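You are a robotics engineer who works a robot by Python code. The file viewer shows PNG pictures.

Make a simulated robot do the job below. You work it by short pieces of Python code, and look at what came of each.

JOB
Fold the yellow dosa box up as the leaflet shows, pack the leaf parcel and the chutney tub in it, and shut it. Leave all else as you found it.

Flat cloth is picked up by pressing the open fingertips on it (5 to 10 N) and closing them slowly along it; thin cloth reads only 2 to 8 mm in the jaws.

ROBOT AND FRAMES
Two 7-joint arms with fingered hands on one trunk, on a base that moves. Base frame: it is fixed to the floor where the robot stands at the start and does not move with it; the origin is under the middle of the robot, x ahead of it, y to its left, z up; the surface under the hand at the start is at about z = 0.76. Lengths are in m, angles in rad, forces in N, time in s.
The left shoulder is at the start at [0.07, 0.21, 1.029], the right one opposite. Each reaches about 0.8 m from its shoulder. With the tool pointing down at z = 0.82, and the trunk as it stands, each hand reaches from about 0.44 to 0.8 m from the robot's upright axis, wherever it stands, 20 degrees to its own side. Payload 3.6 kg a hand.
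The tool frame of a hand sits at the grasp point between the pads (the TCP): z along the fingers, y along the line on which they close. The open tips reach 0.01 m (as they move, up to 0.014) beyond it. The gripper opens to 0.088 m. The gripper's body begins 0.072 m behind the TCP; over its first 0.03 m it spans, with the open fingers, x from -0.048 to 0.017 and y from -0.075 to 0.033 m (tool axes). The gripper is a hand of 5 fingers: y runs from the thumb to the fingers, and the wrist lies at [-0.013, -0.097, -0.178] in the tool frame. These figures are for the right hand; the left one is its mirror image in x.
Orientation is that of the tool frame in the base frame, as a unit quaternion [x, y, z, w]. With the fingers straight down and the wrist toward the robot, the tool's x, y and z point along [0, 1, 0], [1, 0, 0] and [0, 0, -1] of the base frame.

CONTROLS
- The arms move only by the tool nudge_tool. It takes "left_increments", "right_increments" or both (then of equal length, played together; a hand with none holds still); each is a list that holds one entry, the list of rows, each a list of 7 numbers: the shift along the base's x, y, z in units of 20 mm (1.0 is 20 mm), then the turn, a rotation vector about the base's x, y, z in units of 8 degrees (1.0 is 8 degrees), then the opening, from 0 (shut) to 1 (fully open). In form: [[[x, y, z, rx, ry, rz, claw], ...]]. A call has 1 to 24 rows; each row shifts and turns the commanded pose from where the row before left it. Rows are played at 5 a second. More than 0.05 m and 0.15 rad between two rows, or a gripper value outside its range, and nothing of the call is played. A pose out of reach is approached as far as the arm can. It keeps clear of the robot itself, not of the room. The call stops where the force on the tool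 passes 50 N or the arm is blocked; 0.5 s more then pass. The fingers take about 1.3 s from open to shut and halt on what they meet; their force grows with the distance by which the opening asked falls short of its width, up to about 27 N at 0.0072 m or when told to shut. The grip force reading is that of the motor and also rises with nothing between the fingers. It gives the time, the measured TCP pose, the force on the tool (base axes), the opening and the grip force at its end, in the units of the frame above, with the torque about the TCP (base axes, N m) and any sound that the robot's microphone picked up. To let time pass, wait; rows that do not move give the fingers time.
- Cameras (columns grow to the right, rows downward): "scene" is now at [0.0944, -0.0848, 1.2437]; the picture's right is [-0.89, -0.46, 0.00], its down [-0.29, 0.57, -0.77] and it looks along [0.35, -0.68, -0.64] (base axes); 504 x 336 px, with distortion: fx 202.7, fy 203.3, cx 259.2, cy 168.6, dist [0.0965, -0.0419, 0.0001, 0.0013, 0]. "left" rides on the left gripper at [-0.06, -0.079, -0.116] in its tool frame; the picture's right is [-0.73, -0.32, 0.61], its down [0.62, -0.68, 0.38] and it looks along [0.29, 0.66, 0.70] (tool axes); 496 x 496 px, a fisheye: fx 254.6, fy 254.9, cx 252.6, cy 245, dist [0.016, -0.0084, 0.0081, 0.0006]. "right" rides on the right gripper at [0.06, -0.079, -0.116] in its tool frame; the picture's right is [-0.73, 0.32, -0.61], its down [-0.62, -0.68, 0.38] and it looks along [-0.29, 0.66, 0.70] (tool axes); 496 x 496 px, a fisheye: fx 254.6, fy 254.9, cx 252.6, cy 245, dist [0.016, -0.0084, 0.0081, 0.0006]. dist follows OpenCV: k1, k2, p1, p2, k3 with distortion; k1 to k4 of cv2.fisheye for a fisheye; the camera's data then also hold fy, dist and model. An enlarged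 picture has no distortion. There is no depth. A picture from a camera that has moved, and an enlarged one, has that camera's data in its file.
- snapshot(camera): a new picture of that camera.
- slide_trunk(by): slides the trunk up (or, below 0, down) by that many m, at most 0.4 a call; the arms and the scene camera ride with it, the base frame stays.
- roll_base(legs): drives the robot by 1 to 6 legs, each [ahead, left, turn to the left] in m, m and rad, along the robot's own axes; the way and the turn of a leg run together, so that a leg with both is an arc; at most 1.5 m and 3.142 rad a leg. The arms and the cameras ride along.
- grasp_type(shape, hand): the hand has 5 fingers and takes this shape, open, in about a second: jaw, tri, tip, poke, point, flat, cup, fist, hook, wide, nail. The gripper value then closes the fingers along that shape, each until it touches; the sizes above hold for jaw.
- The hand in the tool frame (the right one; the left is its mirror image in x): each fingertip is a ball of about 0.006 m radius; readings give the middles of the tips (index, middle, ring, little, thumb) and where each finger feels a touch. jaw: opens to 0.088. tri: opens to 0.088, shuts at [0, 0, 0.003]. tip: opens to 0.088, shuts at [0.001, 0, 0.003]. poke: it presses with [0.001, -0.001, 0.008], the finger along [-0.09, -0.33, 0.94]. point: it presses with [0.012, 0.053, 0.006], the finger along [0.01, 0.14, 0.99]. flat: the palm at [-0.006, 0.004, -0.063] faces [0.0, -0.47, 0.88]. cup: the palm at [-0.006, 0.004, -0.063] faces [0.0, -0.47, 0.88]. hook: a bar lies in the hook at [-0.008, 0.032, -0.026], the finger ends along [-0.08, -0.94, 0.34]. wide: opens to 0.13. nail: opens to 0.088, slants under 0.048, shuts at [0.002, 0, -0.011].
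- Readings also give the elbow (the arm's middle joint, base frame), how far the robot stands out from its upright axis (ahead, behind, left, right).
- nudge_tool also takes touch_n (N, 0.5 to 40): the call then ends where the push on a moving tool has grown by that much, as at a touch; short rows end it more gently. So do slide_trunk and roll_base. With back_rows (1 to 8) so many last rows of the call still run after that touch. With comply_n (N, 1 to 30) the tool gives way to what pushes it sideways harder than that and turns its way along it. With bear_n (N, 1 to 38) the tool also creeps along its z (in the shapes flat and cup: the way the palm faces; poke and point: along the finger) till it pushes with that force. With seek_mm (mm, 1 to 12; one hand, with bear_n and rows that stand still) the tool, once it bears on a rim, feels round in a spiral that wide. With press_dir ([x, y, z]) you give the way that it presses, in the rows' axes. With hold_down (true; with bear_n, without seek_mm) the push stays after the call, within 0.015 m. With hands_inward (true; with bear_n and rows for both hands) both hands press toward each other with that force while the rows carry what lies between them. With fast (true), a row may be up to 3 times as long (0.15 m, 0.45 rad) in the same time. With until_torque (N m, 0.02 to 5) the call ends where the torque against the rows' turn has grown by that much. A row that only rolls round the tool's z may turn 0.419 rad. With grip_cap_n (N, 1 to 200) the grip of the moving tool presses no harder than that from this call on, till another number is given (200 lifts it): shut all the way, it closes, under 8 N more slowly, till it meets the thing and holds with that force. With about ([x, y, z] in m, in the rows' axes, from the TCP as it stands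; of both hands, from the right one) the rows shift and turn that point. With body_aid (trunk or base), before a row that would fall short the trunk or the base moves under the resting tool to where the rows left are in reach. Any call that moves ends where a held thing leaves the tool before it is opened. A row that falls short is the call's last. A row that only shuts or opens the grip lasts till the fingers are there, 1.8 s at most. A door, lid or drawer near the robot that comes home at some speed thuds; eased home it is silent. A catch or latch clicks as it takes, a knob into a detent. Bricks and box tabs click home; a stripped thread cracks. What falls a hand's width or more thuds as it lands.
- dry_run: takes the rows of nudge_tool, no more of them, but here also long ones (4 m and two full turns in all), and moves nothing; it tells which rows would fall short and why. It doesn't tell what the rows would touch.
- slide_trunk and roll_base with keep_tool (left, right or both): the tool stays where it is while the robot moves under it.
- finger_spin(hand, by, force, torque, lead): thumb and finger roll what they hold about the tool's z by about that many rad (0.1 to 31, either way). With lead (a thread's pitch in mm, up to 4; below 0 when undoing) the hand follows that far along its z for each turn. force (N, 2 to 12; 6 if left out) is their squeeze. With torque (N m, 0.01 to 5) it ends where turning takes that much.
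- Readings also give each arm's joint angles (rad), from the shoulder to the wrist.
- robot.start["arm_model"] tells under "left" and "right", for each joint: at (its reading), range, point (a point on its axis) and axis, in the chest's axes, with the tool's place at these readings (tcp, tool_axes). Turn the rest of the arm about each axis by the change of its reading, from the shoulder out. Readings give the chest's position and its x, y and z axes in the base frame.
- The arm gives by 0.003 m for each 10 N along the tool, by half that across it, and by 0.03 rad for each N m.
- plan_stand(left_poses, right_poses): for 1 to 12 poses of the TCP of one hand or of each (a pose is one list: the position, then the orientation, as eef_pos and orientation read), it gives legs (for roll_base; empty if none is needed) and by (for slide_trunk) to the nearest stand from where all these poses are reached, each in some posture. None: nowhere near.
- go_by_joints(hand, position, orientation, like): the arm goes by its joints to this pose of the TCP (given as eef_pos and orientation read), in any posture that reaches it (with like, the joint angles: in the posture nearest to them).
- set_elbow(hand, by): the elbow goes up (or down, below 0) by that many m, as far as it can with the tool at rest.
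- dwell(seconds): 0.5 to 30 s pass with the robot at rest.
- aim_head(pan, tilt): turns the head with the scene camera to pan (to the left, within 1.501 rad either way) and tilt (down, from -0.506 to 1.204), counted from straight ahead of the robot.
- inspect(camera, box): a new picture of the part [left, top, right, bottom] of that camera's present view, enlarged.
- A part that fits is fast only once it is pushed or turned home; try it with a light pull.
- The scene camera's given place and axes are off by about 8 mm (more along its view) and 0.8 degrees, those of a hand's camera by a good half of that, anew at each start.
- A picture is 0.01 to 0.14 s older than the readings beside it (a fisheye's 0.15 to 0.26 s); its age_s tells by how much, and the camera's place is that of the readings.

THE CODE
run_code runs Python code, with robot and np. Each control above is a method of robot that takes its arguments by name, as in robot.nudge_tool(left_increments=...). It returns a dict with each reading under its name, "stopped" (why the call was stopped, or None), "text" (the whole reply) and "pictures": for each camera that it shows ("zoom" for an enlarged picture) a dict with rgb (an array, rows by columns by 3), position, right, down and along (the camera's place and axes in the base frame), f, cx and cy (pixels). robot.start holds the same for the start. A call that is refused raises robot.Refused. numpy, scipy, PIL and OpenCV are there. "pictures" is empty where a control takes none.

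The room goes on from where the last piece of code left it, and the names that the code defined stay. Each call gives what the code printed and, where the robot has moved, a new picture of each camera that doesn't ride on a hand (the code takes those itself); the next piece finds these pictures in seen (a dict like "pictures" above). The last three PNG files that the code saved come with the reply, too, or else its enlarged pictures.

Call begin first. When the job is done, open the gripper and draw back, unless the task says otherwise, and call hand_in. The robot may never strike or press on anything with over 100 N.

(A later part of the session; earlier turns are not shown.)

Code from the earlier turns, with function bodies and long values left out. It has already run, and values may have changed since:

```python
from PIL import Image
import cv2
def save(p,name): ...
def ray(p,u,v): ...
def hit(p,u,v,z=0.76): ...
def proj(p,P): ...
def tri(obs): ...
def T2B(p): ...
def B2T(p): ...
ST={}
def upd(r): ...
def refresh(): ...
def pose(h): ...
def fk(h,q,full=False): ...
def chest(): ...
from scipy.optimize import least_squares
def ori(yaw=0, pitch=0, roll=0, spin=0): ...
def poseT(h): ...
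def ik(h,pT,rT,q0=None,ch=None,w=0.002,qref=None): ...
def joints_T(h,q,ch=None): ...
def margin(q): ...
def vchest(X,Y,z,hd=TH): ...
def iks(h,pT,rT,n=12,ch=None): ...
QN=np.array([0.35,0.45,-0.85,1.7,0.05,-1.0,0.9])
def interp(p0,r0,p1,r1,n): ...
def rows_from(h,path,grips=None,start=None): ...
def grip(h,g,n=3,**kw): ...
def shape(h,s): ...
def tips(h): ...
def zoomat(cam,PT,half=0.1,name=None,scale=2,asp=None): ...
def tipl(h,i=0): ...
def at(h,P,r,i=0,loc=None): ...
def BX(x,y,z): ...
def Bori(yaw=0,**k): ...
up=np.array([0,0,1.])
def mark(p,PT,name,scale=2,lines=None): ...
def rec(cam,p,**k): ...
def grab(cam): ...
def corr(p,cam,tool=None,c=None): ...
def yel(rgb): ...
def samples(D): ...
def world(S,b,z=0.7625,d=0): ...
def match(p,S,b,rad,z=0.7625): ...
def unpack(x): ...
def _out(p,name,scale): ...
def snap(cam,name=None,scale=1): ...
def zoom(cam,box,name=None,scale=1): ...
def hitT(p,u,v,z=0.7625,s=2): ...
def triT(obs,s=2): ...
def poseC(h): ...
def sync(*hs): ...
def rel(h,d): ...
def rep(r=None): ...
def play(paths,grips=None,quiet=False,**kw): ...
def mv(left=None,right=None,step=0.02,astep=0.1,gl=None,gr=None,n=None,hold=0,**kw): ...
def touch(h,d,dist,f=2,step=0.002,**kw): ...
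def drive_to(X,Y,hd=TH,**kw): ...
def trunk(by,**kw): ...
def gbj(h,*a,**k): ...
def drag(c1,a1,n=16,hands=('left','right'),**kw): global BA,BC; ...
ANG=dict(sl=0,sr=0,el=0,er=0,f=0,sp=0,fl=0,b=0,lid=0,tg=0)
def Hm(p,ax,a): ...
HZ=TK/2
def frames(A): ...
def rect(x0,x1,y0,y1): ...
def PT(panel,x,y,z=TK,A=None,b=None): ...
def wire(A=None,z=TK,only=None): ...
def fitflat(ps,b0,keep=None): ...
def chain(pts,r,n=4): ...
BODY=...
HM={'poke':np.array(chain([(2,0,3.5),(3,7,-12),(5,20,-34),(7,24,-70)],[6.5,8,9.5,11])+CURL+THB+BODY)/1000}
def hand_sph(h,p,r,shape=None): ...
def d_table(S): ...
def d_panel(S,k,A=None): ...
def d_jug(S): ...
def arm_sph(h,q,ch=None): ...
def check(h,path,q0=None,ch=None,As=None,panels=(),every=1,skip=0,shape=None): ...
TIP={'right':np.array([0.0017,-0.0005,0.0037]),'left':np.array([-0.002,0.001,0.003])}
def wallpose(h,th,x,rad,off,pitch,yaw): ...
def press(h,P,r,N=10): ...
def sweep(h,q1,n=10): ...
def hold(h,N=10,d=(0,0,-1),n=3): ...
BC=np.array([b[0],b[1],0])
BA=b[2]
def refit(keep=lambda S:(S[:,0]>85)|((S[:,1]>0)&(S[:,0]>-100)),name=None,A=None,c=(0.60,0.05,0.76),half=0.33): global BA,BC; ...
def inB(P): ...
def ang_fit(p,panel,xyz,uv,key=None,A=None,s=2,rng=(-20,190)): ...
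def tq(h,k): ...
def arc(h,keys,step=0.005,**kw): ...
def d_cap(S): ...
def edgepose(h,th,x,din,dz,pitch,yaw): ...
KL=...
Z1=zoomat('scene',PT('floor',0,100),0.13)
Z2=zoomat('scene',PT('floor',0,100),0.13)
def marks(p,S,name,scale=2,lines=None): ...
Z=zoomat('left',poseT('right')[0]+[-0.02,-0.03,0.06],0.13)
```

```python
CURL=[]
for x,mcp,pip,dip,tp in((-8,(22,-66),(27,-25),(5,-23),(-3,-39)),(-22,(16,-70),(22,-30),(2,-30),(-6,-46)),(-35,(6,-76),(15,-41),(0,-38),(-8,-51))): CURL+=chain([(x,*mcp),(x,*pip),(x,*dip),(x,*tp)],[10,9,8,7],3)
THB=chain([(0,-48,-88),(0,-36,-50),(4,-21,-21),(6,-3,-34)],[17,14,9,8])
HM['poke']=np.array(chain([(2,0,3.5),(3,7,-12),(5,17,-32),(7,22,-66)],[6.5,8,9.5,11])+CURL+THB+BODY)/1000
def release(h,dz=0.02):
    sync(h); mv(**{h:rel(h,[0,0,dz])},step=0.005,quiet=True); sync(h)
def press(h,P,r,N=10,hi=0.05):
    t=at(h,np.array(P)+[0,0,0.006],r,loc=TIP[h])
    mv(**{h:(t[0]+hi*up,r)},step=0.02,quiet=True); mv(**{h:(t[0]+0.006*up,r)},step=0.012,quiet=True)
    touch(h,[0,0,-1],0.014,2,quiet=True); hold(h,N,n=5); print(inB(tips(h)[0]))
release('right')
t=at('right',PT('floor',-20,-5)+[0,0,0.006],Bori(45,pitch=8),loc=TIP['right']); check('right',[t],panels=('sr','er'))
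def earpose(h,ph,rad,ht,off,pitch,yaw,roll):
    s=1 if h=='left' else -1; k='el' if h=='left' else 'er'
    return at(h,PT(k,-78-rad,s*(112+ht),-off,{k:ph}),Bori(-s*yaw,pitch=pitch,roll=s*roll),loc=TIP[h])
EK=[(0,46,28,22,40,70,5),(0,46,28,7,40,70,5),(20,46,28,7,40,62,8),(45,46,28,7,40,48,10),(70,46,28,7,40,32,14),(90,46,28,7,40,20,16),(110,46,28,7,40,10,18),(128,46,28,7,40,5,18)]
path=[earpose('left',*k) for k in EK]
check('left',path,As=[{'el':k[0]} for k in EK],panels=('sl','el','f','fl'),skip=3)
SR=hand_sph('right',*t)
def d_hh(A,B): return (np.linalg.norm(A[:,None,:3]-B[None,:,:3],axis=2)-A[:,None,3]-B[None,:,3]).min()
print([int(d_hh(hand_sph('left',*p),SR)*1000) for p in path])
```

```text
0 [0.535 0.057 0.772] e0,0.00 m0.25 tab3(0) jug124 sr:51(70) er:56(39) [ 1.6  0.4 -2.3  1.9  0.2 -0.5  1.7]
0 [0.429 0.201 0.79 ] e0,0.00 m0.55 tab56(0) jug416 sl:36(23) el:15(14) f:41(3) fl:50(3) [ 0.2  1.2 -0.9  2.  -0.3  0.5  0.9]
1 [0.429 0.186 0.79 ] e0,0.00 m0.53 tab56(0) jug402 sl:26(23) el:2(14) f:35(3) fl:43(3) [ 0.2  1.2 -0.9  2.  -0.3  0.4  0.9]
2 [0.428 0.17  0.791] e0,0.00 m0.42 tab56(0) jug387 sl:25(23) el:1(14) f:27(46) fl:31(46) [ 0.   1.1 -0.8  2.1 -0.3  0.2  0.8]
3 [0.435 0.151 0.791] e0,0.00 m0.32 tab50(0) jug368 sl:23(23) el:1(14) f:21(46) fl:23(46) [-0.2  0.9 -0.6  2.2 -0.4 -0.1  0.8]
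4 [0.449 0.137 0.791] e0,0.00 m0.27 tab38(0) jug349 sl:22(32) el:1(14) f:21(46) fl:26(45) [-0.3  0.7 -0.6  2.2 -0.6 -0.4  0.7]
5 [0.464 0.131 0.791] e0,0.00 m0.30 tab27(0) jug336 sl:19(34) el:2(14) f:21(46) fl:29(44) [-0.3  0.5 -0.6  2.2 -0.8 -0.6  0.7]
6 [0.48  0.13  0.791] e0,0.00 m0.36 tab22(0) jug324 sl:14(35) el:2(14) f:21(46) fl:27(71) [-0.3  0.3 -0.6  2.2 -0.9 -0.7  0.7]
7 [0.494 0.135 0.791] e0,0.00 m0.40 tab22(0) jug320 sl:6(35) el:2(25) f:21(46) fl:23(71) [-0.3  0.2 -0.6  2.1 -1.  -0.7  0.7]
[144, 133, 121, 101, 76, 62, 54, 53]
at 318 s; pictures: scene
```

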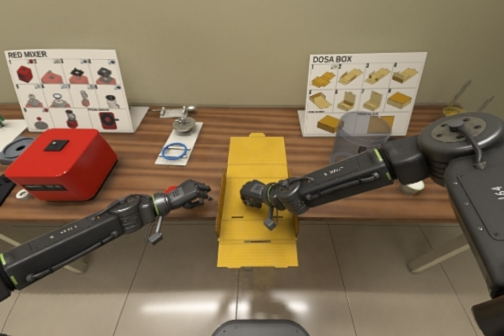

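```python
press('right',PT('floor',-20,-5),Bori(45,pitch=8),16,hi=0.02)
kb=lambda S:(S[:,0]>85)|(S[:,0]<-150)
refit(keep=lambda S:(S[:,0]>85))
EK=[(0,46,30,22,44,70,5),(0,46,30,7,44,70,5),(20,46,30,7,44,62,8),(45,46,30,7,44,48,10),(70,46,30,7,44,32,14),(90,46,30,7,43,20,16),(110,46,30,7,42,10,18),(128,46,30,7,42,5,18)]
path=[earpose('left',*k) for k in EK]
mv(left=path[0],step=0.012,quiet=True)
arc('left',path[1:4]); Z=zoomat('scene',PT('floor',-90,90),0.12); mark(Z,[],'a.png',lines=wire({'el':45},only=['sl','el']))
arc('left',path[4:6]); Z=zoomat('scene',PT('floor',-90,90),0.12); mark(Z,[],'b.png',lines=wire({'el':90},only=['sl','el']))
```

```text
L p[0.5134 0.2029 0.8152] F[-0.3  0.1 -0.4] w0.0 g0.0 m0.67 | R p[0.5359 0.0583 0.7716] F[-0.2 -0.8 15.7] w0.0 g0.0 m0.30 |  t 322.4
   > left_mean force [-0.15 -0.26  0.14]
   > right_mean force [ 0.86 -0.76 13.06]
   > right_still pressing with: 16
   > right_touch: [[0.0048, 0.0011, 0.0081], -, -, -, -]
[-20.1462  -4.9285  10.4918]
fit [0.552  0.0614 0.0042] 44 0.06364450233132081
L p[0.4355 0.1485 0.7927] F[-0.8 -0.3 -0.8] w0.0 g0.0 m0.37 | R p[0.5334 0.0571 0.7715] F[-2.8 -2.8 16.1] w0.0 g0.0 m0.30 |  t 328.5
   > left_mean force [-0.69  0.61  0.29]
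   > left_touch: [[-0.0036, 0.0049, 0.0094], -, -, -, -]
   > right_mean force [-2.59 -2.99 16.77]
   > right_still pressing with: 16
   > right_touch: [[0.0037, 0.0028, 0.0092], -, -, -, -]
L p[0.4652 0.129  0.7914] F[-1.7  0.7  0.1] w0.0 g0.0 m0.34 | R p[0.5352 0.0585 0.7712] F[ 2.6  1.9 15. ] w0.0 g0.0 m0.30 |  t 331.4
   > left_mean force [-0.7   0.39 -0.11]
   > left_touch: [[0.0028, 0.0036, 0.0085], -, -, -, -]
   > right_mean force [ 0.53  0.74 15.85]
   > right_still pressing with: 16
   > right_touch: [[0.0052, 0.0, 0.0083], -, -, -, -]
at 332 s; pictures: scene, a.png, b.png
```

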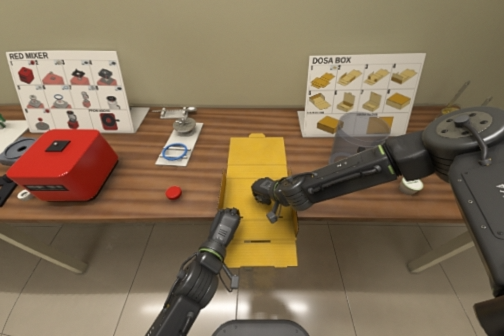

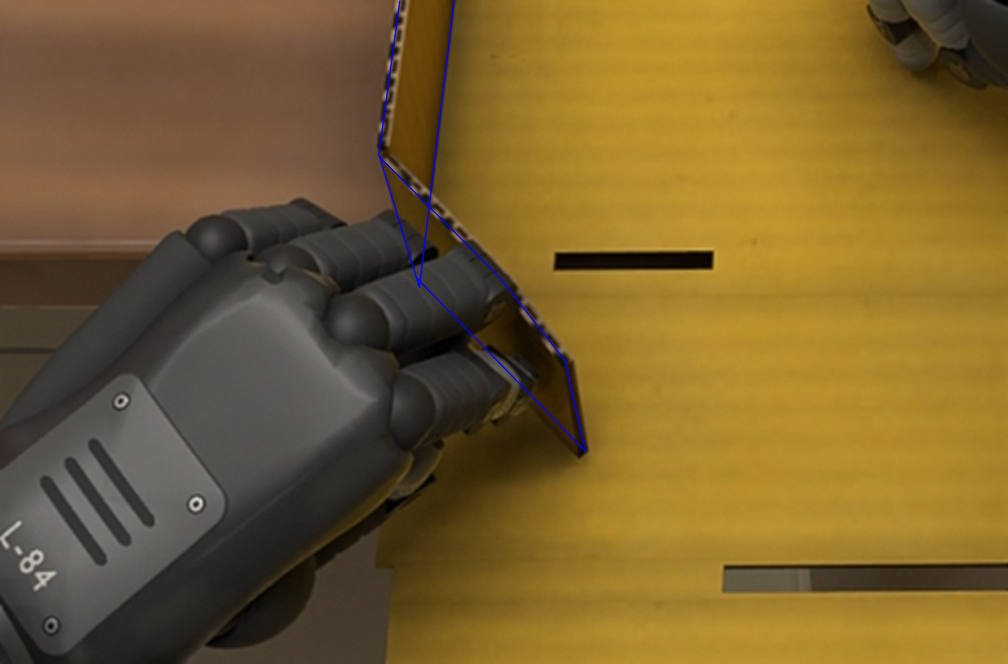

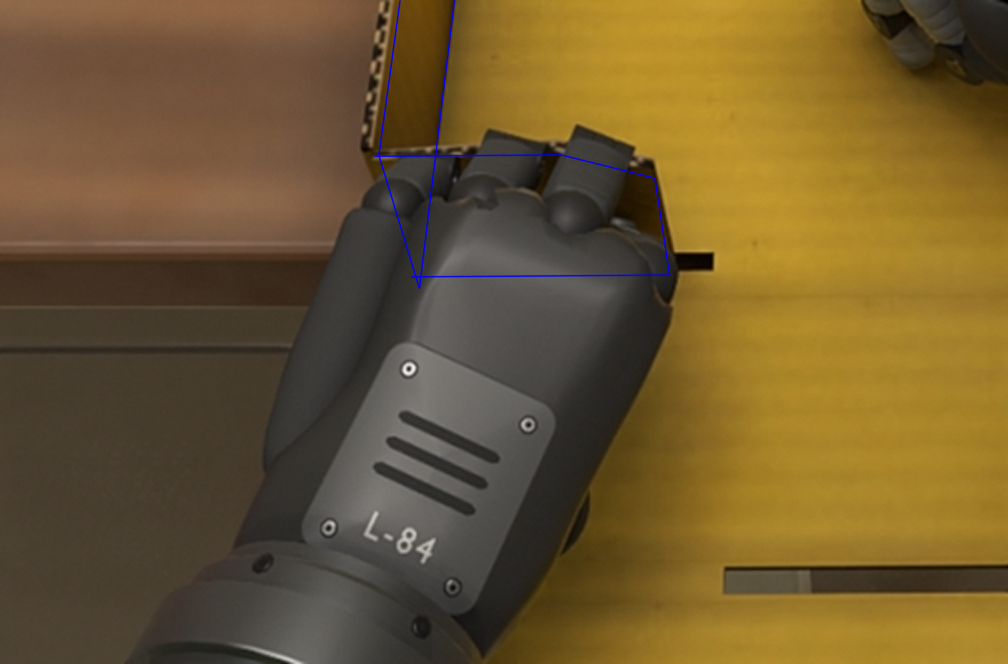

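```python
arc('left',[path[6],earpose('left',124,46,30,7,42,5,18)]); Z=zoomat('right',PT('floor',-70,80,30),0.08); mark(Z,[],'a.png',lines=wire({'el':125},only=['sl','el']))
arc('left',[earpose('left',100,46,31,7,42,12,18),earpose('left',80,46,33,16,42,25,15)],quiet=True)
mv(left=rel('left',[-0.02,0.03,0.07]),quiet=True)
Z=zoomat('scene',PT('floor',-80,80),0.12); mark(Z,[],'b.png',lines=wire({'el':85},only=['sl','el']))
```

```text
L p[0.4901 0.1304 0.7922] F[-0.1 -0.3  0.6] w0.0 g0.0 m0.39 | R p[0.5359 0.0574 0.7705] F[ 4.6  1.4 14.4] w0.0 g0.1 m0.30 |  t 334.1
   > left_mean force [-0.32  0.    0.06]
   > left_touch: [[0.0019, -0.0046, 0.0054], -, -, -, -]
   > right_mean force [ 4.6   2.97 13.73]
   > right_still pressing with: 16
   > right_touch: [[0.0063, -0.0068, 0.0045], -, -, -, -]
at 338 s; pictures: scene, a.png, b.png
```

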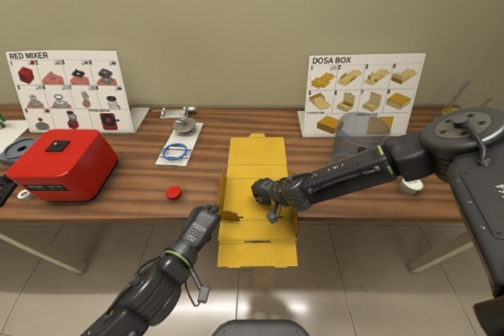

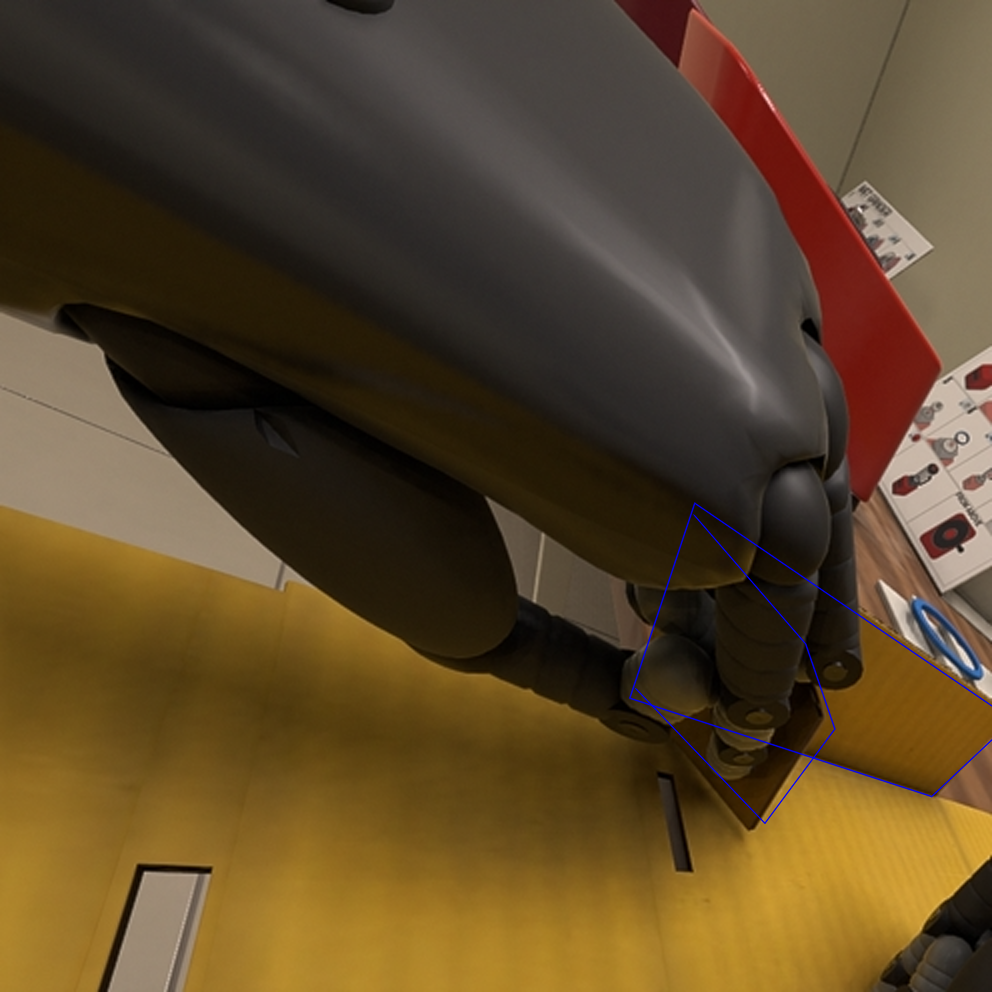

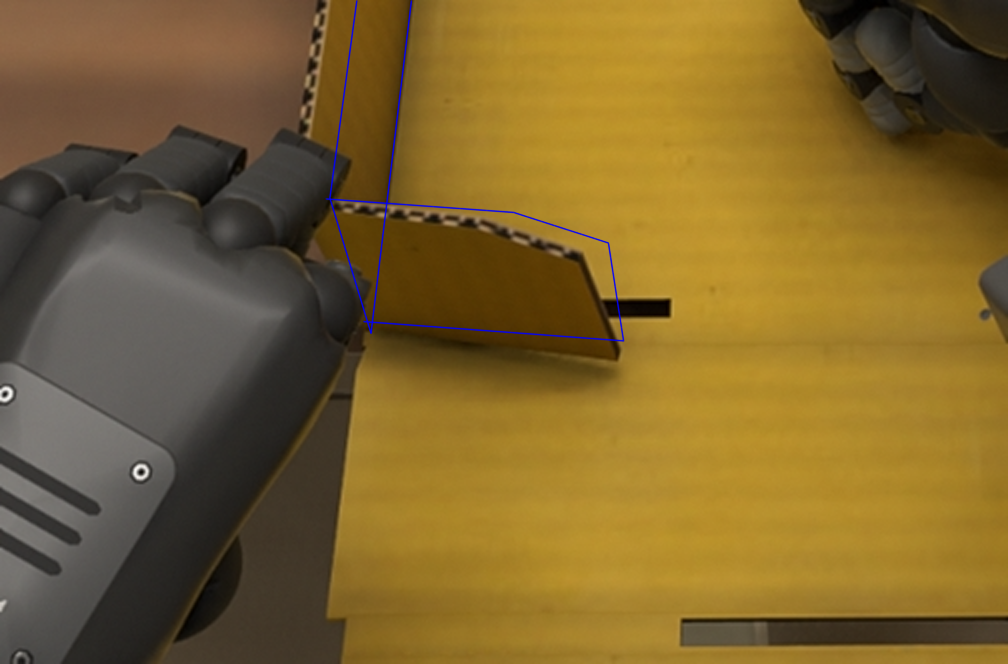

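```python
def fitang(obs,keys,pose_too=False):
    # obs: (pic,panel,(x,y,z),(u,v))
    def f(x):
        A=dict(zip(keys,x)); b=(BC[0]+x[-3]/1000,BC[1]+x[-2]/1000,BA+x[-1]/100) if pose_too else None
        return np.concatenate([(proj(p,T2B(PT(k,*xyz,A,b)))[0]+.5)*2-.5-uv for p,k,xyz,uv in obs])
    s=least_squares(f,[float(ANG[k]) or 60. for k in keys]+([0,0,0] if pose_too else [])); print(dict(zip(keys,np.round(s.x,1).tolist())),s.x[len(keys):],np.round(s.fun,1)); return s.x
fitang([(Z,'el',(-137.3,114.5,0),(617,360)),(Z,'el',(-137.3,160,0),(579,260)),(Z,'el',(-118,170.4,0),(478,226))],['sl','el'])
mv(left=rel('left',[-0.01,0.06,0.03]),quiet=True)
Z=zoomat('scene',PT('floor',-30,0),0.2); mark(Z,[],'b.png',lines=wire({'el':80,'sl':84},only=['sl','el','sr','er','floor']))
```

```text
{'sl': 84.8, 'el': 81.5} [] [-3.5 -2.3 -0.9 -0.   1.7  2.3]
L p[0.4304 0.1652 0.865 ] F[-0.1 -0.1 -0.1] w0.0 g0.0 m0.00 | R p[0.5354 0.0582 0.768 ] F[ 0.8  0.9 16.3] w0.0 g0.0 m0.30 |  t 338.8
   > left hand out of reach, approached as far as the arm can: row 1 (row 1: joint 4 at its end (1 is at the shoulder); short by 0.014 m and 0.0 rad)
   > right_still pressing with: 16
   > right_touch: [[0.0058, -0.0083, 0.004], -, -, -, -]
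at 339 s; pictures: scene, b.png
```

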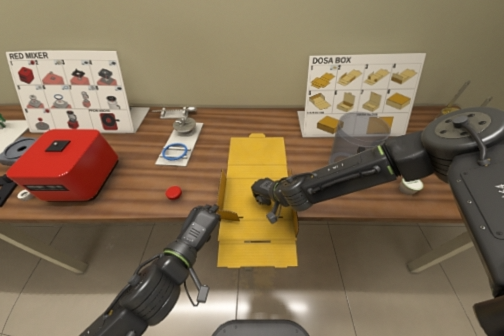

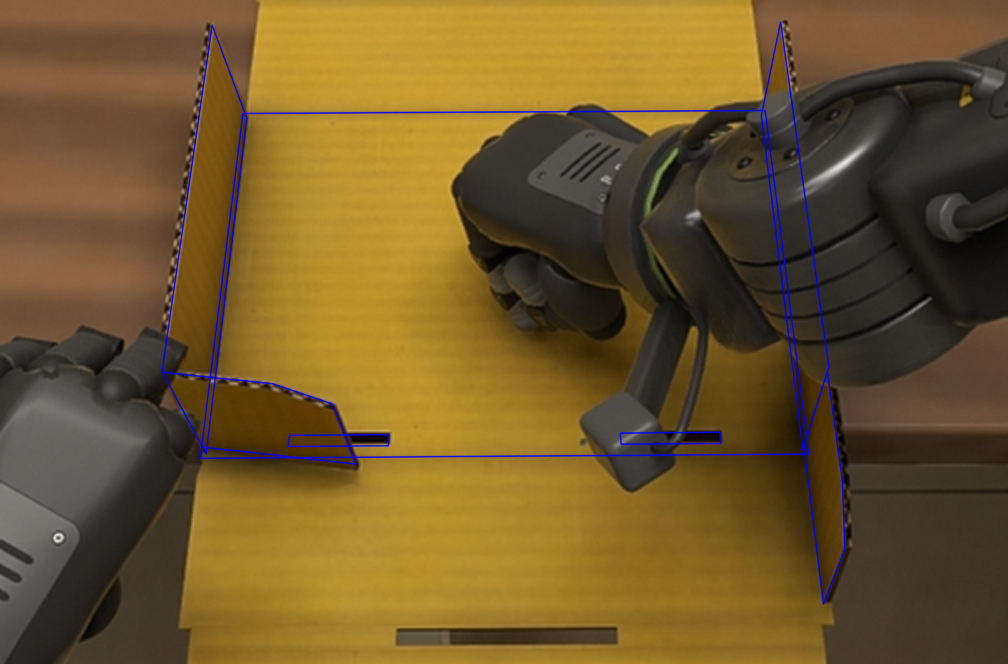

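```python
ANG.update(sl=84.5,el=81)
sync('left')
mv(left=(wallpose('left',85,-30,50,25,42,60)[0]+0.06*up,Bori(-60,pitch=42)),step=0.015)
mv(left=wallpose('left',85,-30,50,22,42,60),step=0.012,quiet=True)
for th in(90,95,100):
    mv(left=wallpose('left',th,-30,50,7,42,60),step=0.004,hold=3,quiet=True); print(th,inB(tips('left')[0]),B2T(ST['left_mean force']))
Z=zoomat('scene',PT('floor',-20,90),0.13); mark(Z,[],'a.png',lines=wire({'sl':93},only=['sl','el']))
mv(left=wallpose('left',85,-30,50,22,42,60),step=0.004,quiet=True)
Z=zoomat('scene',PT('floor',-20,90),0.13); mark(Z,[],'b.png',lines=wire({'sl':88},only=['sl','el']))
```

```text
L p[0.519  0.2079 0.8721] F[-0.5  0.5 -0.3] w0.0 g0.0 m0.56 | R p[0.5339 0.0574 0.7694] F[-0.6 -0.5 16.3] w0.0 g0.1 m0.30 |  t 342.4
   > right_still pressing with: 16
   > right_touch: [[0.0054, -0.007, 0.0045], -, -, -, -]
90 [-33.057  120.6221  51.8154] [-0.0317  0.4393  0.12  ]
95 [-33.9415 119.1792  52.8388] [0.19 1.41 0.15]
100 [-35.3045 118.6019  52.1466] [1.8018 7.4607 2.51  ]
at 351 s; pictures: scene, a.png, b.png
```

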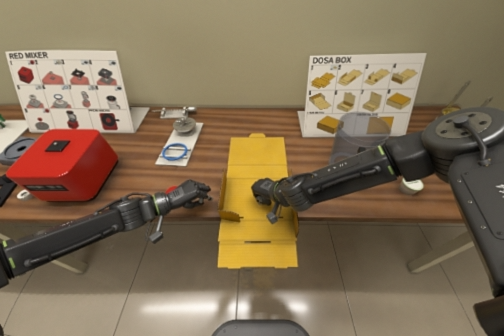

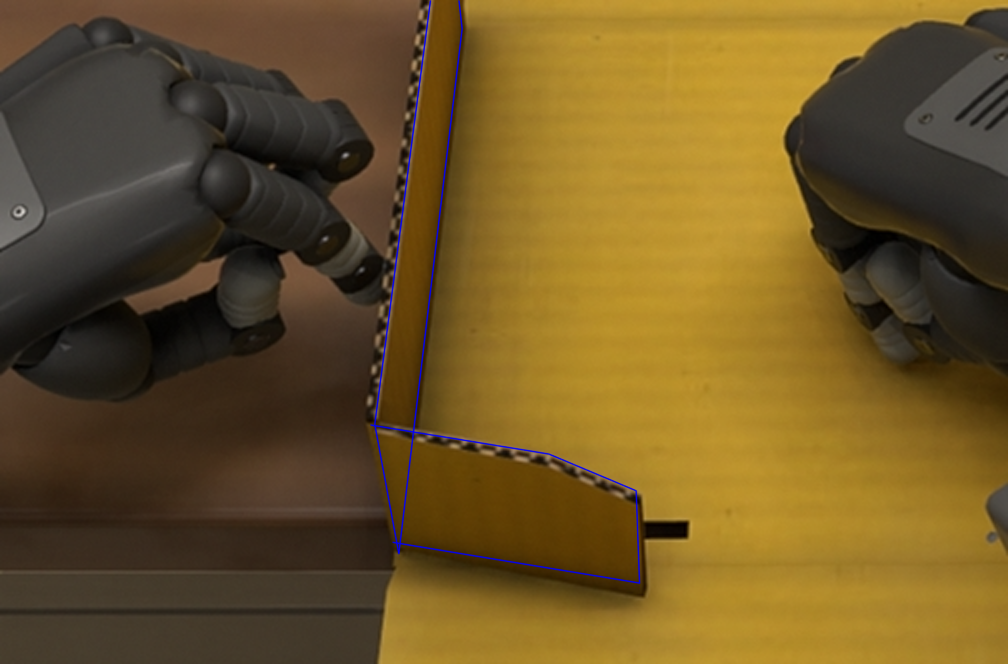

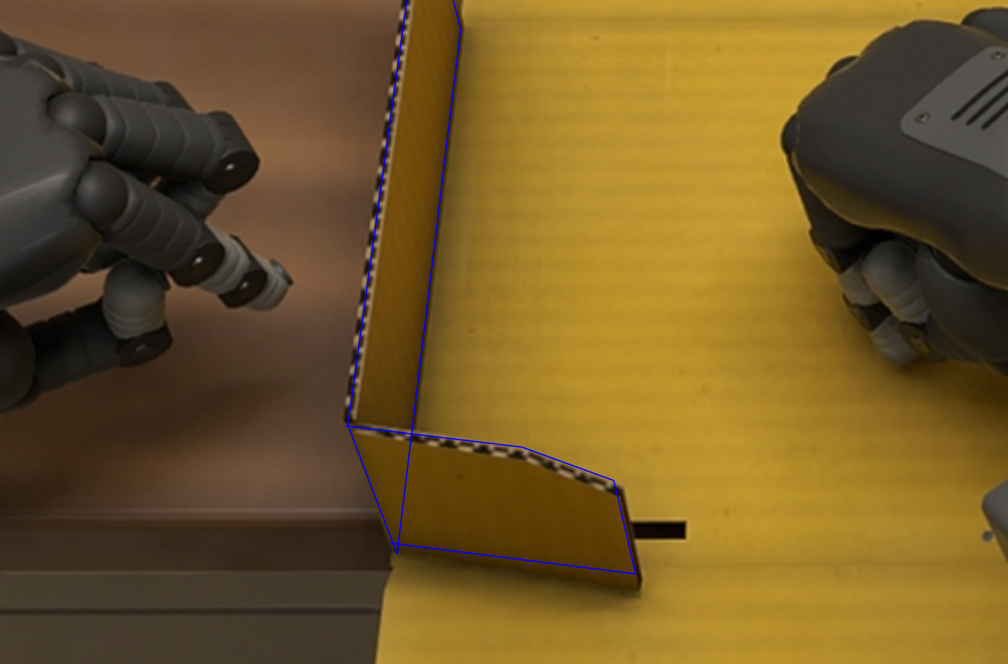

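```python
ANG.update(sl=89.5,el=80)
release('right'); mv(right=rel('right',[0,0,0.10]),left=rel('left',[0,0.01,0.08]),quiet=True)
drive_to(0.02,0.06)
mv(right=([0.48,-0.13,0.92],ori(45,pitch=25)),step=0.025)
tg=([0.46,-0.13,0.89],ori(55,pitch=44))
q,e,er=ik('right',*tg,np.array([0.0,0.9,-0.5,1.9,0.1,0.3,0.7])); print(q,e,er,np.array(ST['right_joint angles'])); sw=sweep('right',q); print(sw)
if min(min(s[1:]) for s in sw)>30: gbj('right',*tg,q)
refit(keep=lambda S:(S[:,0]>85)|(S[:,0]<-150))
t=at('left',PT('floor',-15,5)+[0,0,0.006],Bori(-45,pitch=8),loc=TIP['left']); check('left',[(t[0]+0.1*up,t[1]),t],panels=('sl','el'))
```

```text
base [0.0291 0.0634] -0.764 None
L p[0.4868 0.226  0.8905] F[-0.1  0.4  0.5] w0.0 g0.1 m0.53 | R p[ 0.4796 -0.1298  0.9181] F[-0.4 -0.1 -0.2] w0.0 g0.1 m0.15 |  t 359.7
[ 0.1528  1.3404 -0.6705  2.0634  0.0166  0.3323  1.0194] 1.4961963965506813e-05 8.313863933828638e-05 [ 2.004  1.349 -2.412  2.238  0.712 -0.134  0.71 ]
[([0.48, -0.13, 0.92], 151, 87), ([0.48, -0.12, 0.92], 151, 93), ([0.48, -0.1, 0.92], 151, 97), ([0.48, -0.1, 0.92], 150, 101), ([0.48, -0.09, 0.92], 149, 103), ([0.48, -0.09, 0.92], 147, 103), ([0.48, -0.1, 0.91], 143, 102), ([0.47, -0.1, 0.91], 138, 100), ([0.47, -0.12, 0.9], 131, 97), ([0.46, -0.13, 0.89], 124, 96)]
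right gbj None [ 0.46   -0.1301  0.8892] [ 0.18   1.354 -0.7    2.075  0.049  0.321  0.998]
fit [0.5517 0.0608 0.0036] 46 0.044320791602976306
0 [0.537 0.068 0.871] e0,0.00 m0.61 tab102(0) jug245 sl:102(45) el:84(46) [ 1.4  0.6 -1.6  1.9  0.8 -0.8  0.7]
1 [0.537 0.068 0.771] e0,0.00 m0.77 tab2(0) jug244 sl:49(70) el:24(40) [ 1.2  0.6 -1.7  1.7  0.6 -0.6  0.8]
at 363 s; pictures: scene, 389_zoom.png
```

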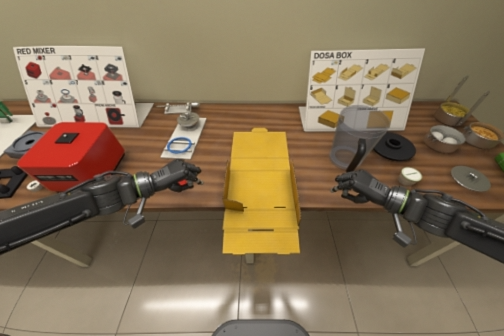

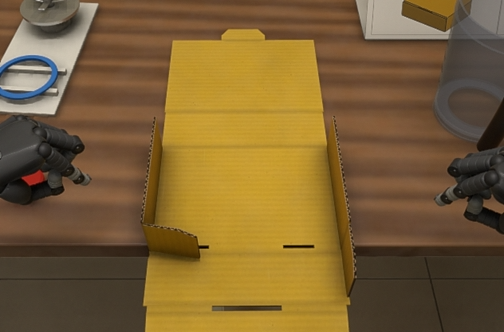

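```python
press('left',PT('floor',-15,5),Bori(-45,pitch=8),14,hi=0.11)
refit(keep=lambda S:(S[:,0]>85))
path=[earpose('right',*k) for k in EK[:-1]]+[earpose('right',126,46,30,7,42,5,18)]
mv(right=(path[0][0]+0.03*up,path[0][1]),step=0.015,quiet=True); mv(right=path[0],step=0.012,quiet=True)
arc('right',path[1:4]); Z=zoomat('scene',PT('floor',-90,-90),0.12); mark(Z,[],'a.png',lines=wire({'er':45},only=['sr','er']))
arc('right',path[4:]); 
arc('right',[earpose('right',100,46,31,7,42,12,18),earpose('right',78,46,33,16,42,25,15)],quiet=True)
mv(right=(rel('right',[0.0,-0.03,0.07]),Bori(45,pitch=42)),quiet=True)
mv(right=(wallpose('right',85,-30,50,25,42,60)[0]+0.06*up,Bori(60,pitch=42)),step=0.015,quiet=True)
Z=zoomat('scene',PT('floor',-60,-80),0.12); mark(Z,[],'b.png',lines=wire({'er':82,'sr':85},only=['sr','er']))
```

```text
L p[0.5385 0.0679 0.7709] F[-0.5  1.8 15.5] w0.0 g0.1 m0.24 | R p[ 0.4597 -0.1306  0.8895] F[-0.  -0.1  0.8] w0.0 g0.1 m0.44 |  t 371.4
   > left_mean force [-0.13  0.29 13.02]
   > left_still pressing with: 14
   > left_touch: [[-0.0037, 0.0021, 0.0097], -, -, -, -]
   > right_mean force [ 0.3  -0.3   0.13]
[-14.7095   6.4731   9.2811]
fit [0.5518 0.061  0.0029] 43 0.040853500606270715
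L p[0.5367 0.0702 0.7713] F[-4.8  2.2 14.4] w0.0 g0.0 m0.24 | R p[ 0.4356 -0.0267  0.7965] F[-0.  -1.3 -0.5] w0.0 g0.0 m0.42 |  t 378.5
   > left_mean force [-3.47  1.99 13.93]
   > left_still pressing with: 14
   > left_touch: [[-0.0036, 0.0041, 0.0088], -, -, -, -]
   > right_mean force [ 0.11 -1.48  0.5 ]
   > right_touch: [[0.0041, 0.0023, 0.0085], -, -, -, -]
L p[0.5378 0.0685 0.7711] F[ 2.6 -3.9 13.7] w0.0 g0.0 m0.24 | R p[ 0.4923 -0.0091  0.7967] F[-0.9  0.4 -0.3] w0.0 g0.1 m0.48 |  t 382.7
   > left_mean force [ 1.13 -2.28 12.88]
   > left_still pressing with: 14
   > left_touch: [[-0.0051, 0.0018, 0.0088], -, -, -, -]
   > right_mean force [-0.48  0.19  0.07]
   > right_touch: [[-0.0018, 0.0006, 0.0066], -, -, -, -]
at 389 s; pictures: scene, a.png, b.png
```

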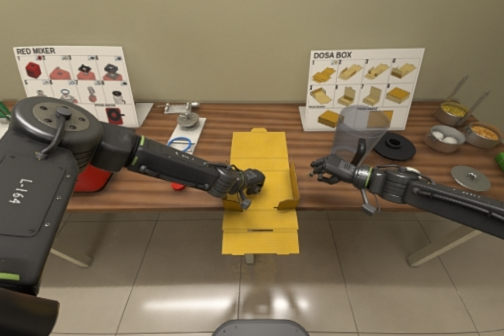

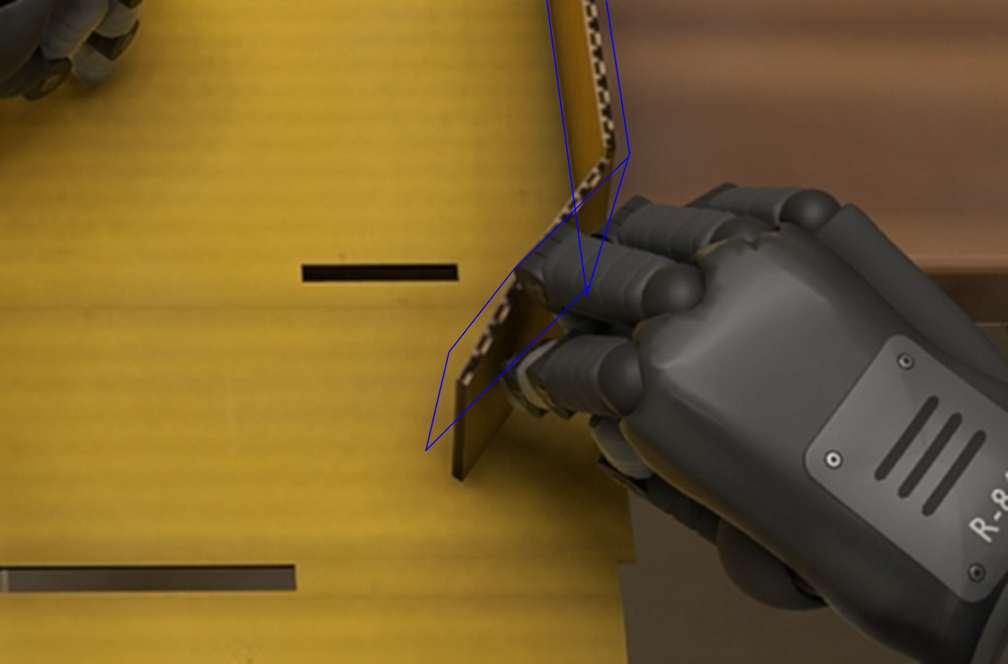

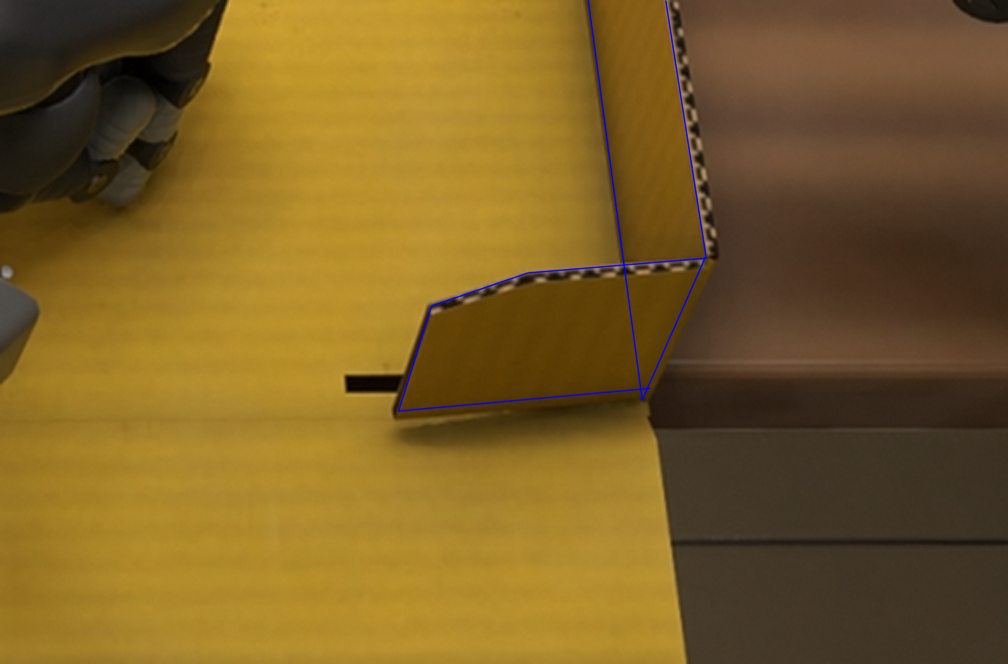

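```python
ANG.update(sr=85,er=82)
mv(right=wallpose('right',85,-30,50,22,42,60),step=0.012,quiet=True)
for th in(90,95):
    mv(right=wallpose('right',th,-30,50,7,42,60),step=0.004,hold=3,quiet=True); print(th,inB(tips('right')[0]),B2T(ST['right_mean force']))
mv(right=wallpose('right',85,-30,50,25,42,60),step=0.004,quiet=True)
Z=zoomat('scene',PT('floor',-20,-90),0.13); mark(Z,[],'b.png',lines=wire({'sr':89},only=['sr','er']))
ANG.update(sr=89)
def jawS(g,thumb_only=False):
    w=6+44*g; F=[]
    for x,dz in((5,0),(-9,1),(-23,-2),(-36,-18)):
        F+=chain([(x,w,2+dz),(x,w+(1-g)*9+2,-15+dz),(x,18+30*g,-35+dz*.7),(x,22+dz*.8,-68+dz*.4)],[6.5,8,9,10],3)
    T=chain([(0,-w,1),(0,-w-(1-g)*12-2,-20),(0,-32-16*g,-50),(0,-48,-88)],[7,9,14,17])
    return np.array(T+F+BODY)/1000
HM['jaw']=jawS(1)
THUMB=np.array([0,-0.05,0.001])
def polar(th,r,y,off=0):
    a=np.radians(th); return BX((-80.5-r*np.cos(a)-off*np.sin(a))/1000,y/1000,(HZ+r*np.sin(a)-off*np.cos(a))/1000)
FK=[(0,150,22,70,45),(0,112,22,70,45),(0,112,9,70,45),(20,110,9,64,42),(45,108,9,55,35),(70,105,9,45,25),(90,102,9,38,15),(110,96,9,32,5)]
path=[at('right',polar(th,r,-10,off),Bori(yw,pitch=pt),loc=THUMB) for th,r,off,pt,yw in FK]
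tL=at('left',PT('floor',22,48)+[0,0,0.006],Bori(-85,pitch=5),loc=TIP['left'])
for X,zc in((0.03,1.137),(-0.02,1.08)):
    ch=vchest(X,0.06,zc); print(X,zc)
    check('right',path,QN,ch,[{'f':k[0]} for k in FK],('f','fl','er'),skip=2,shape='jaw'); check('left',[tL],None,ch,[{'f':90,'sp':45,'fl':45}],('sl','el','fl'))
print([int(d_hh(hand_sph('right',*p,'jaw'),hand_sph('left',*tL))*1000) for p in path])
```

```text
90 [ -28.9539 -119.9669   52.8495] [-0.1783 -0.3493 -0.01  ]
95 [ -30.5792 -116.9386   53.6869] [ 0.2224 -0.451  -0.14  ]
0.03 1.137
0 [0.333 0.062 0.786] e0,0.00 m0.63 tab137(30) jug317 f:78(30) fl:23(2) er:104(39) [-0.5  0.4 -0.6  1.9 -0.1  0.6  0.2]
1 [0.371 0.062 0.786] e0,0.00 m0.68 tab106(30) jug288 f:52(2) fl:-4(6) er:69(39) [-0.4  0.4 -0.6  1.8 -0.1  0.6  0.2]
2 [0.371 0.062 0.799] e0,0.00 m0.63 tab115(30) jug288 f:50(2) fl:-11(5) er:73(39) [-0.4  0.4 -0.6  1.9 -0.1  0.5  0.2]
3 [0.38  0.065 0.835] e0,0.00 m0.41 tab116(0) jug286 f:49(2) fl:-8(5) er:87(39) [-0.4  0.4 -0.6  2.1 -0.1  0.2  0.2]
4 [0.411 0.067 0.872] e0,0.00 m0.23 tab112(0) jug272 f:49(2) fl:-0(5) er:87(2) [-0.3  0.3 -0.6  2.3 -0.1 -0.2  0.2]
5 [0.458 0.065 0.892] e0,0.00 m0.19 tab106(0) jug250 f:47(2) fl:5(2) er:68(2) [-0.2  0.1 -0.6  2.3 -0.2 -0.7  0.2]
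6 [0.5   0.061 0.894] e0,0.00 m0.28 tab99(0) jug229 f:43(2) fl:8(2) er:60(2) [-0.1 -0.1 -0.5  2.2 -0.4 -0.9  0.2]
7 [0.537 0.055 0.881] e0,0.00 m0.16 tab88(0) jug210 f:36(2) fl:11(2) er:57(2) [-0.  -0.2 -0.5  2.1 -0.5 -1.   0.2]
0 [0.576 0.11  0.771] e0,0.00 m0.13 tab2(0) jug273 sl:3(41) el:59(71) fl:18(41) [ 1.6  0.3 -2.4  1.2  0.   0.5  1.4]
-0.02 1.08
0 [0.333 0.062 0.786] e0,0.00 m0.48 tab137(30) jug317 f:78(30) fl:23(2) er:104(39) [-0.4  0.4 -0.6  2.  -0.2  0.4  0.3]
1 [0.371 0.062 0.786] e0,0.00 m0.55 tab106(30) jug288 f:52(2) fl:-4(6) er:69(39) [-0.2  0.4 -0.6  2.  -0.1  0.4  0.4]
2 [0.371 0.062 0.799] e0,0.00 m0.50 tab115(30) jug288 f:50(2) fl:-11(5) er:73(39) [-0.2  0.4 -0.6  2.  -0.1  0.3  0.4]
3 [0.38  0.065 0.835] e0,0.00 m0.32 tab116(0) jug286 f:49(2) fl:-8(5) er:87(39) [-0.2  0.5 -0.6  2.2 -0.1  0.   0.4]
4 [0.411 0.067 0.872] e0,0.00 m0.19 tab112(0) jug272 f:49(2) fl:-0(5) er:87(2) [-0.1  0.4 -0.6  2.3 -0.1 -0.5  0.4]
5 [0.458 0.065 0.892] e0,0.00 m0.21 tab106(0) jug250 f:47(2) fl:5(2) er:68(2) [ 0.1  0.2 -0.6  2.3 -0.1 -0.9  0.3]
6 [0.5   0.061 0.894] e0,0.00 m0.29 tab99(0) jug229 f:43(2) fl:8(2) er:60(2) [ 0.3  0.  -0.6  2.2 -0.3 -1.1  0.4]
7 [0.537 0.055 0.881] e0,0.00 m0.18 tab88(0) jug210 f:36(2) fl:11(2) er:57(2) [ 0.3 -0.1 -0.5  2.  -0.4 -1.2  0.4]
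0 [0.576 0.11  0.771] e0,0.00 m0.12 tab2(0) jug273 sl:3(41) el:59(71) fl:18(41) [ 1.7  0.2 -2.4  1.   0.   0.7  1.5]
[179, 154, 150, 132, 107, 87, 60, 43]
at 395 s; pictures: scene, b.png
```

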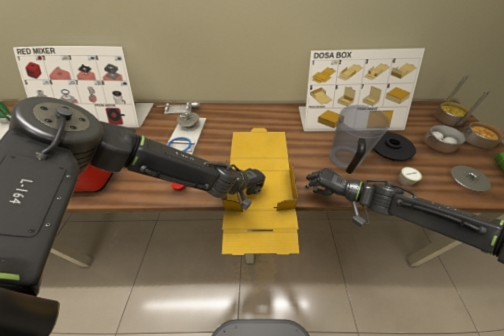

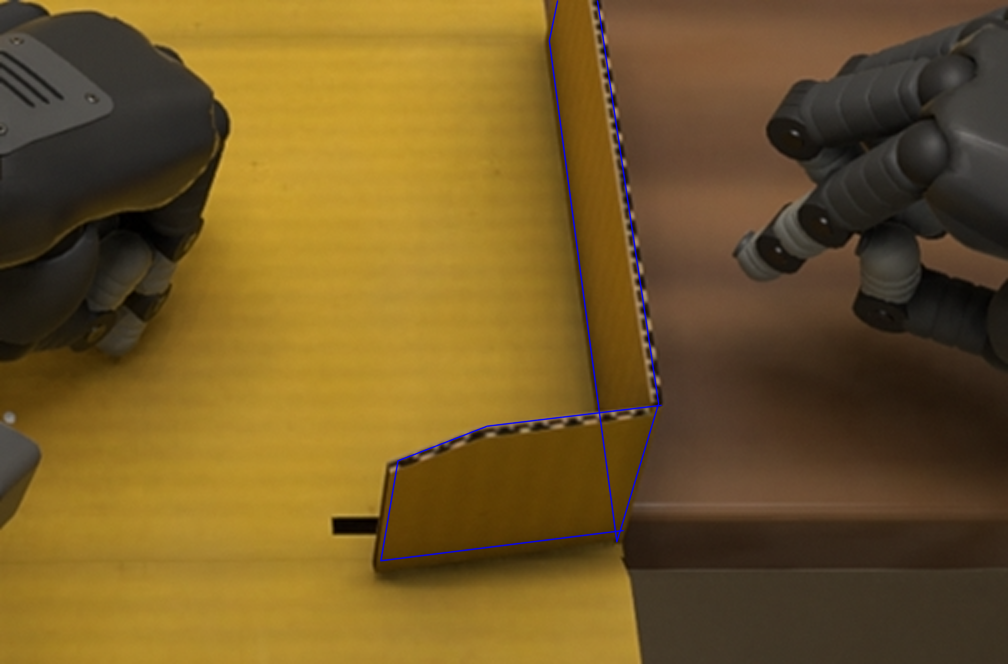

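```python
ANG.update(sr=90)
release('left')
tL=at('left',PT('floor',25,38)+[0,0,0.006],Bori(-80,pitch=2),loc=TIP['left']); check('left',[tL],None,None,[{'f':90,'sp':45,'fl':45}],('sl','el','fl'))
press('left',PT('floor',25,38),Bori(-80,pitch=2),24,hi=0.025)
mv(right=rel('right',[0,-0.01,0.05]),quiet=True)
mv(right=([0.40,-0.13,0.86],Bori(55,pitch=55)),quiet=True)
shape('right','jaw')
refit(keep=lambda S:(S[:,0]>85)|(S[:,0]<-150))
def thumbpose(th,r,off,pt,yw,y=-10): return at('right',polar(th,r,y,off),Bori(yw,pitch=pt),loc=THUMB)
t0=thumbpose(0,160,26,78,45,y=-60)
check('right',interp(*poseC('right'),t0[0]+0.05*up,t0[1],4)+[t0,thumbpose(0,116,26,78,45)],panels=('f','fl','er'))
```

```text
0 [0.578 0.101 0.771] e0,0.00 m0.06 tab2(0) jug262 sl:17(41) el:57(71) fl:17(41) [ 1.7  0.2 -2.5  1.3  0.1  0.4  1.5]
L p[0.5814 0.0955 0.7707] F[ 3.1 -6.9 22.9] w0.0 g0.0 m0.14 | R p[ 0.5239 -0.0856  0.8127] F[-0.6 -0.3 -0.4] w0.0 g0.0 m0.82 |  t 403.7
   > left_mean force [ 2.63 -3.65 17.51]
   > left_still pressing with: 24
   > left_touch: [[-0.0044, -0.001, 0.0079], -, -, -, -]
   > right_mean force [ 0.04 -0.    0.02]
[26.8618 36.3605 11.0992]
fit [0.5486 0.0658 0.0035] 37 0.05686881381450312
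0 [ 0.379 -0.095  0.853] e0,0.00 m0.40 tab122(0) jug184 f:83(0) fl:78(0) er:99(30) [ 0.1  1.3 -1.   2.1  0.8  0.7 -0. ]
1 [ 0.357 -0.059  0.847] e0,0.00 m0.39 tab138(0) jug221 f:68(0) fl:43(0) er:104(30) [-0.   1.2 -1.   2.1  0.8  0.8 -0.2]
2 [ 0.336 -0.024  0.84 ] e0,0.00 m0.43 tab154(0) jug260 f:77(0) fl:24(0) er:117(30) [-0.1  1.  -1.1  2.1  0.8  0.8 -0.4]
3 [0.315 0.012 0.834] e0,0.00 m0.50 tab171(0) jug299 f:92(0) fl:28(0) er:132(30) [-0.1  0.9 -1.1  2.   0.7  0.9 -0.4]
4 [0.315 0.012 0.784] e0,0.00 m0.39 tab156(30) jug299 f:90(30) fl:29(0) er:117(30) [-0.1  0.8 -1.2  1.8  0.6  1.  -0.4]
5 [0.359 0.062 0.784] e0,0.00 m0.51 tab119(30) jug298 f:51(0) fl:6(6) er:78(39) [ 0.   0.6 -1.2  1.7  0.7  0.9 -0.4]
at 408 s; pictures: scene, 427_zoom.png
```

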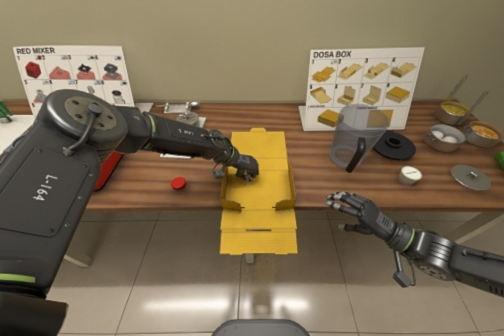

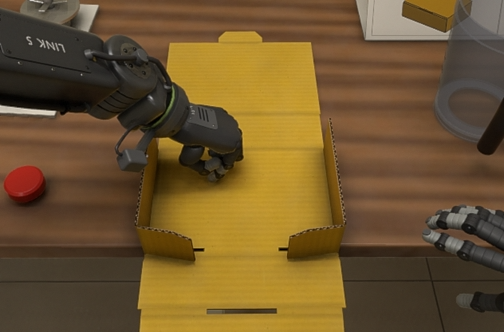

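```python
mv(right=(t0[0]+0.06*up,t0[1]),step=0.015,quiet=True)
mv(right=t0,step=0.012,quiet=True)
mv(right=thumbpose(0,114,26,78,45),step=0.008,touch_n=3)
for k in[(0,114,12,78,45),(15,113,10,72,42),(30,111,9,65,38),(45,108,9,58,35)]:
    mv(right=thumbpose(*k),step=0.006,hold=2,quiet=True); print(inB(tips('right')[4]),B2T(ST['right_mean force']),ST.get('right_touch'))
Z=zoomat('scene',PT('floor',-90,0,30),0.2); mark(Z,[],'a.png',lines=wire({'f':35,'sp':10,'fl':10},only=['f','sp','fl']))
Z=zoomat('left',PT('floor',-110,40,40),0.15); mark(Z,[],'b.png',lines=wire({'f':35,'sp':10,'fl':10},only=['f','sp','fl']))
```

```text
L p[0.5809 0.0967 0.7669] F[ 3.  -5.4 23.8] w0.0 g0.0 m0.13 | R p[0.3608 0.0625 0.7842] F[ 0.3 -0.6  0.8] w0.0819 g0.1 m0.50 |  t 416.4
   > left_still pressing with: 24
   > left_touch: [[-0.0058, -0.0093, 0.0044], -, -, -, -]
[-194.3387   -9.1579   -9.91  ] [-0.2434  0.1686  0.03  ] [[0.0037, 0.0028, 0.0091], None, None, None, None]
[-189.3863   -8.2833   25.106 ] [-0.5848 -0.1979 -1.48  ] [None, None, None, None, [-0.0009, -0.0358, -0.0214]]
[-180.527    -9.1411   53.8607] [-0.9859 -0.6903 -1.47  ] [None, None, None, None, [-0.0022, -0.0388, -0.0196]]
[-161.7231   -7.6831   75.7294] [-1.4296  0.5442 -1.34  ] [None, None, None, None, [-0.0013, -0.0435, 0.0018]]
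at 425 s; pictures: scene, a.png, b.png
```

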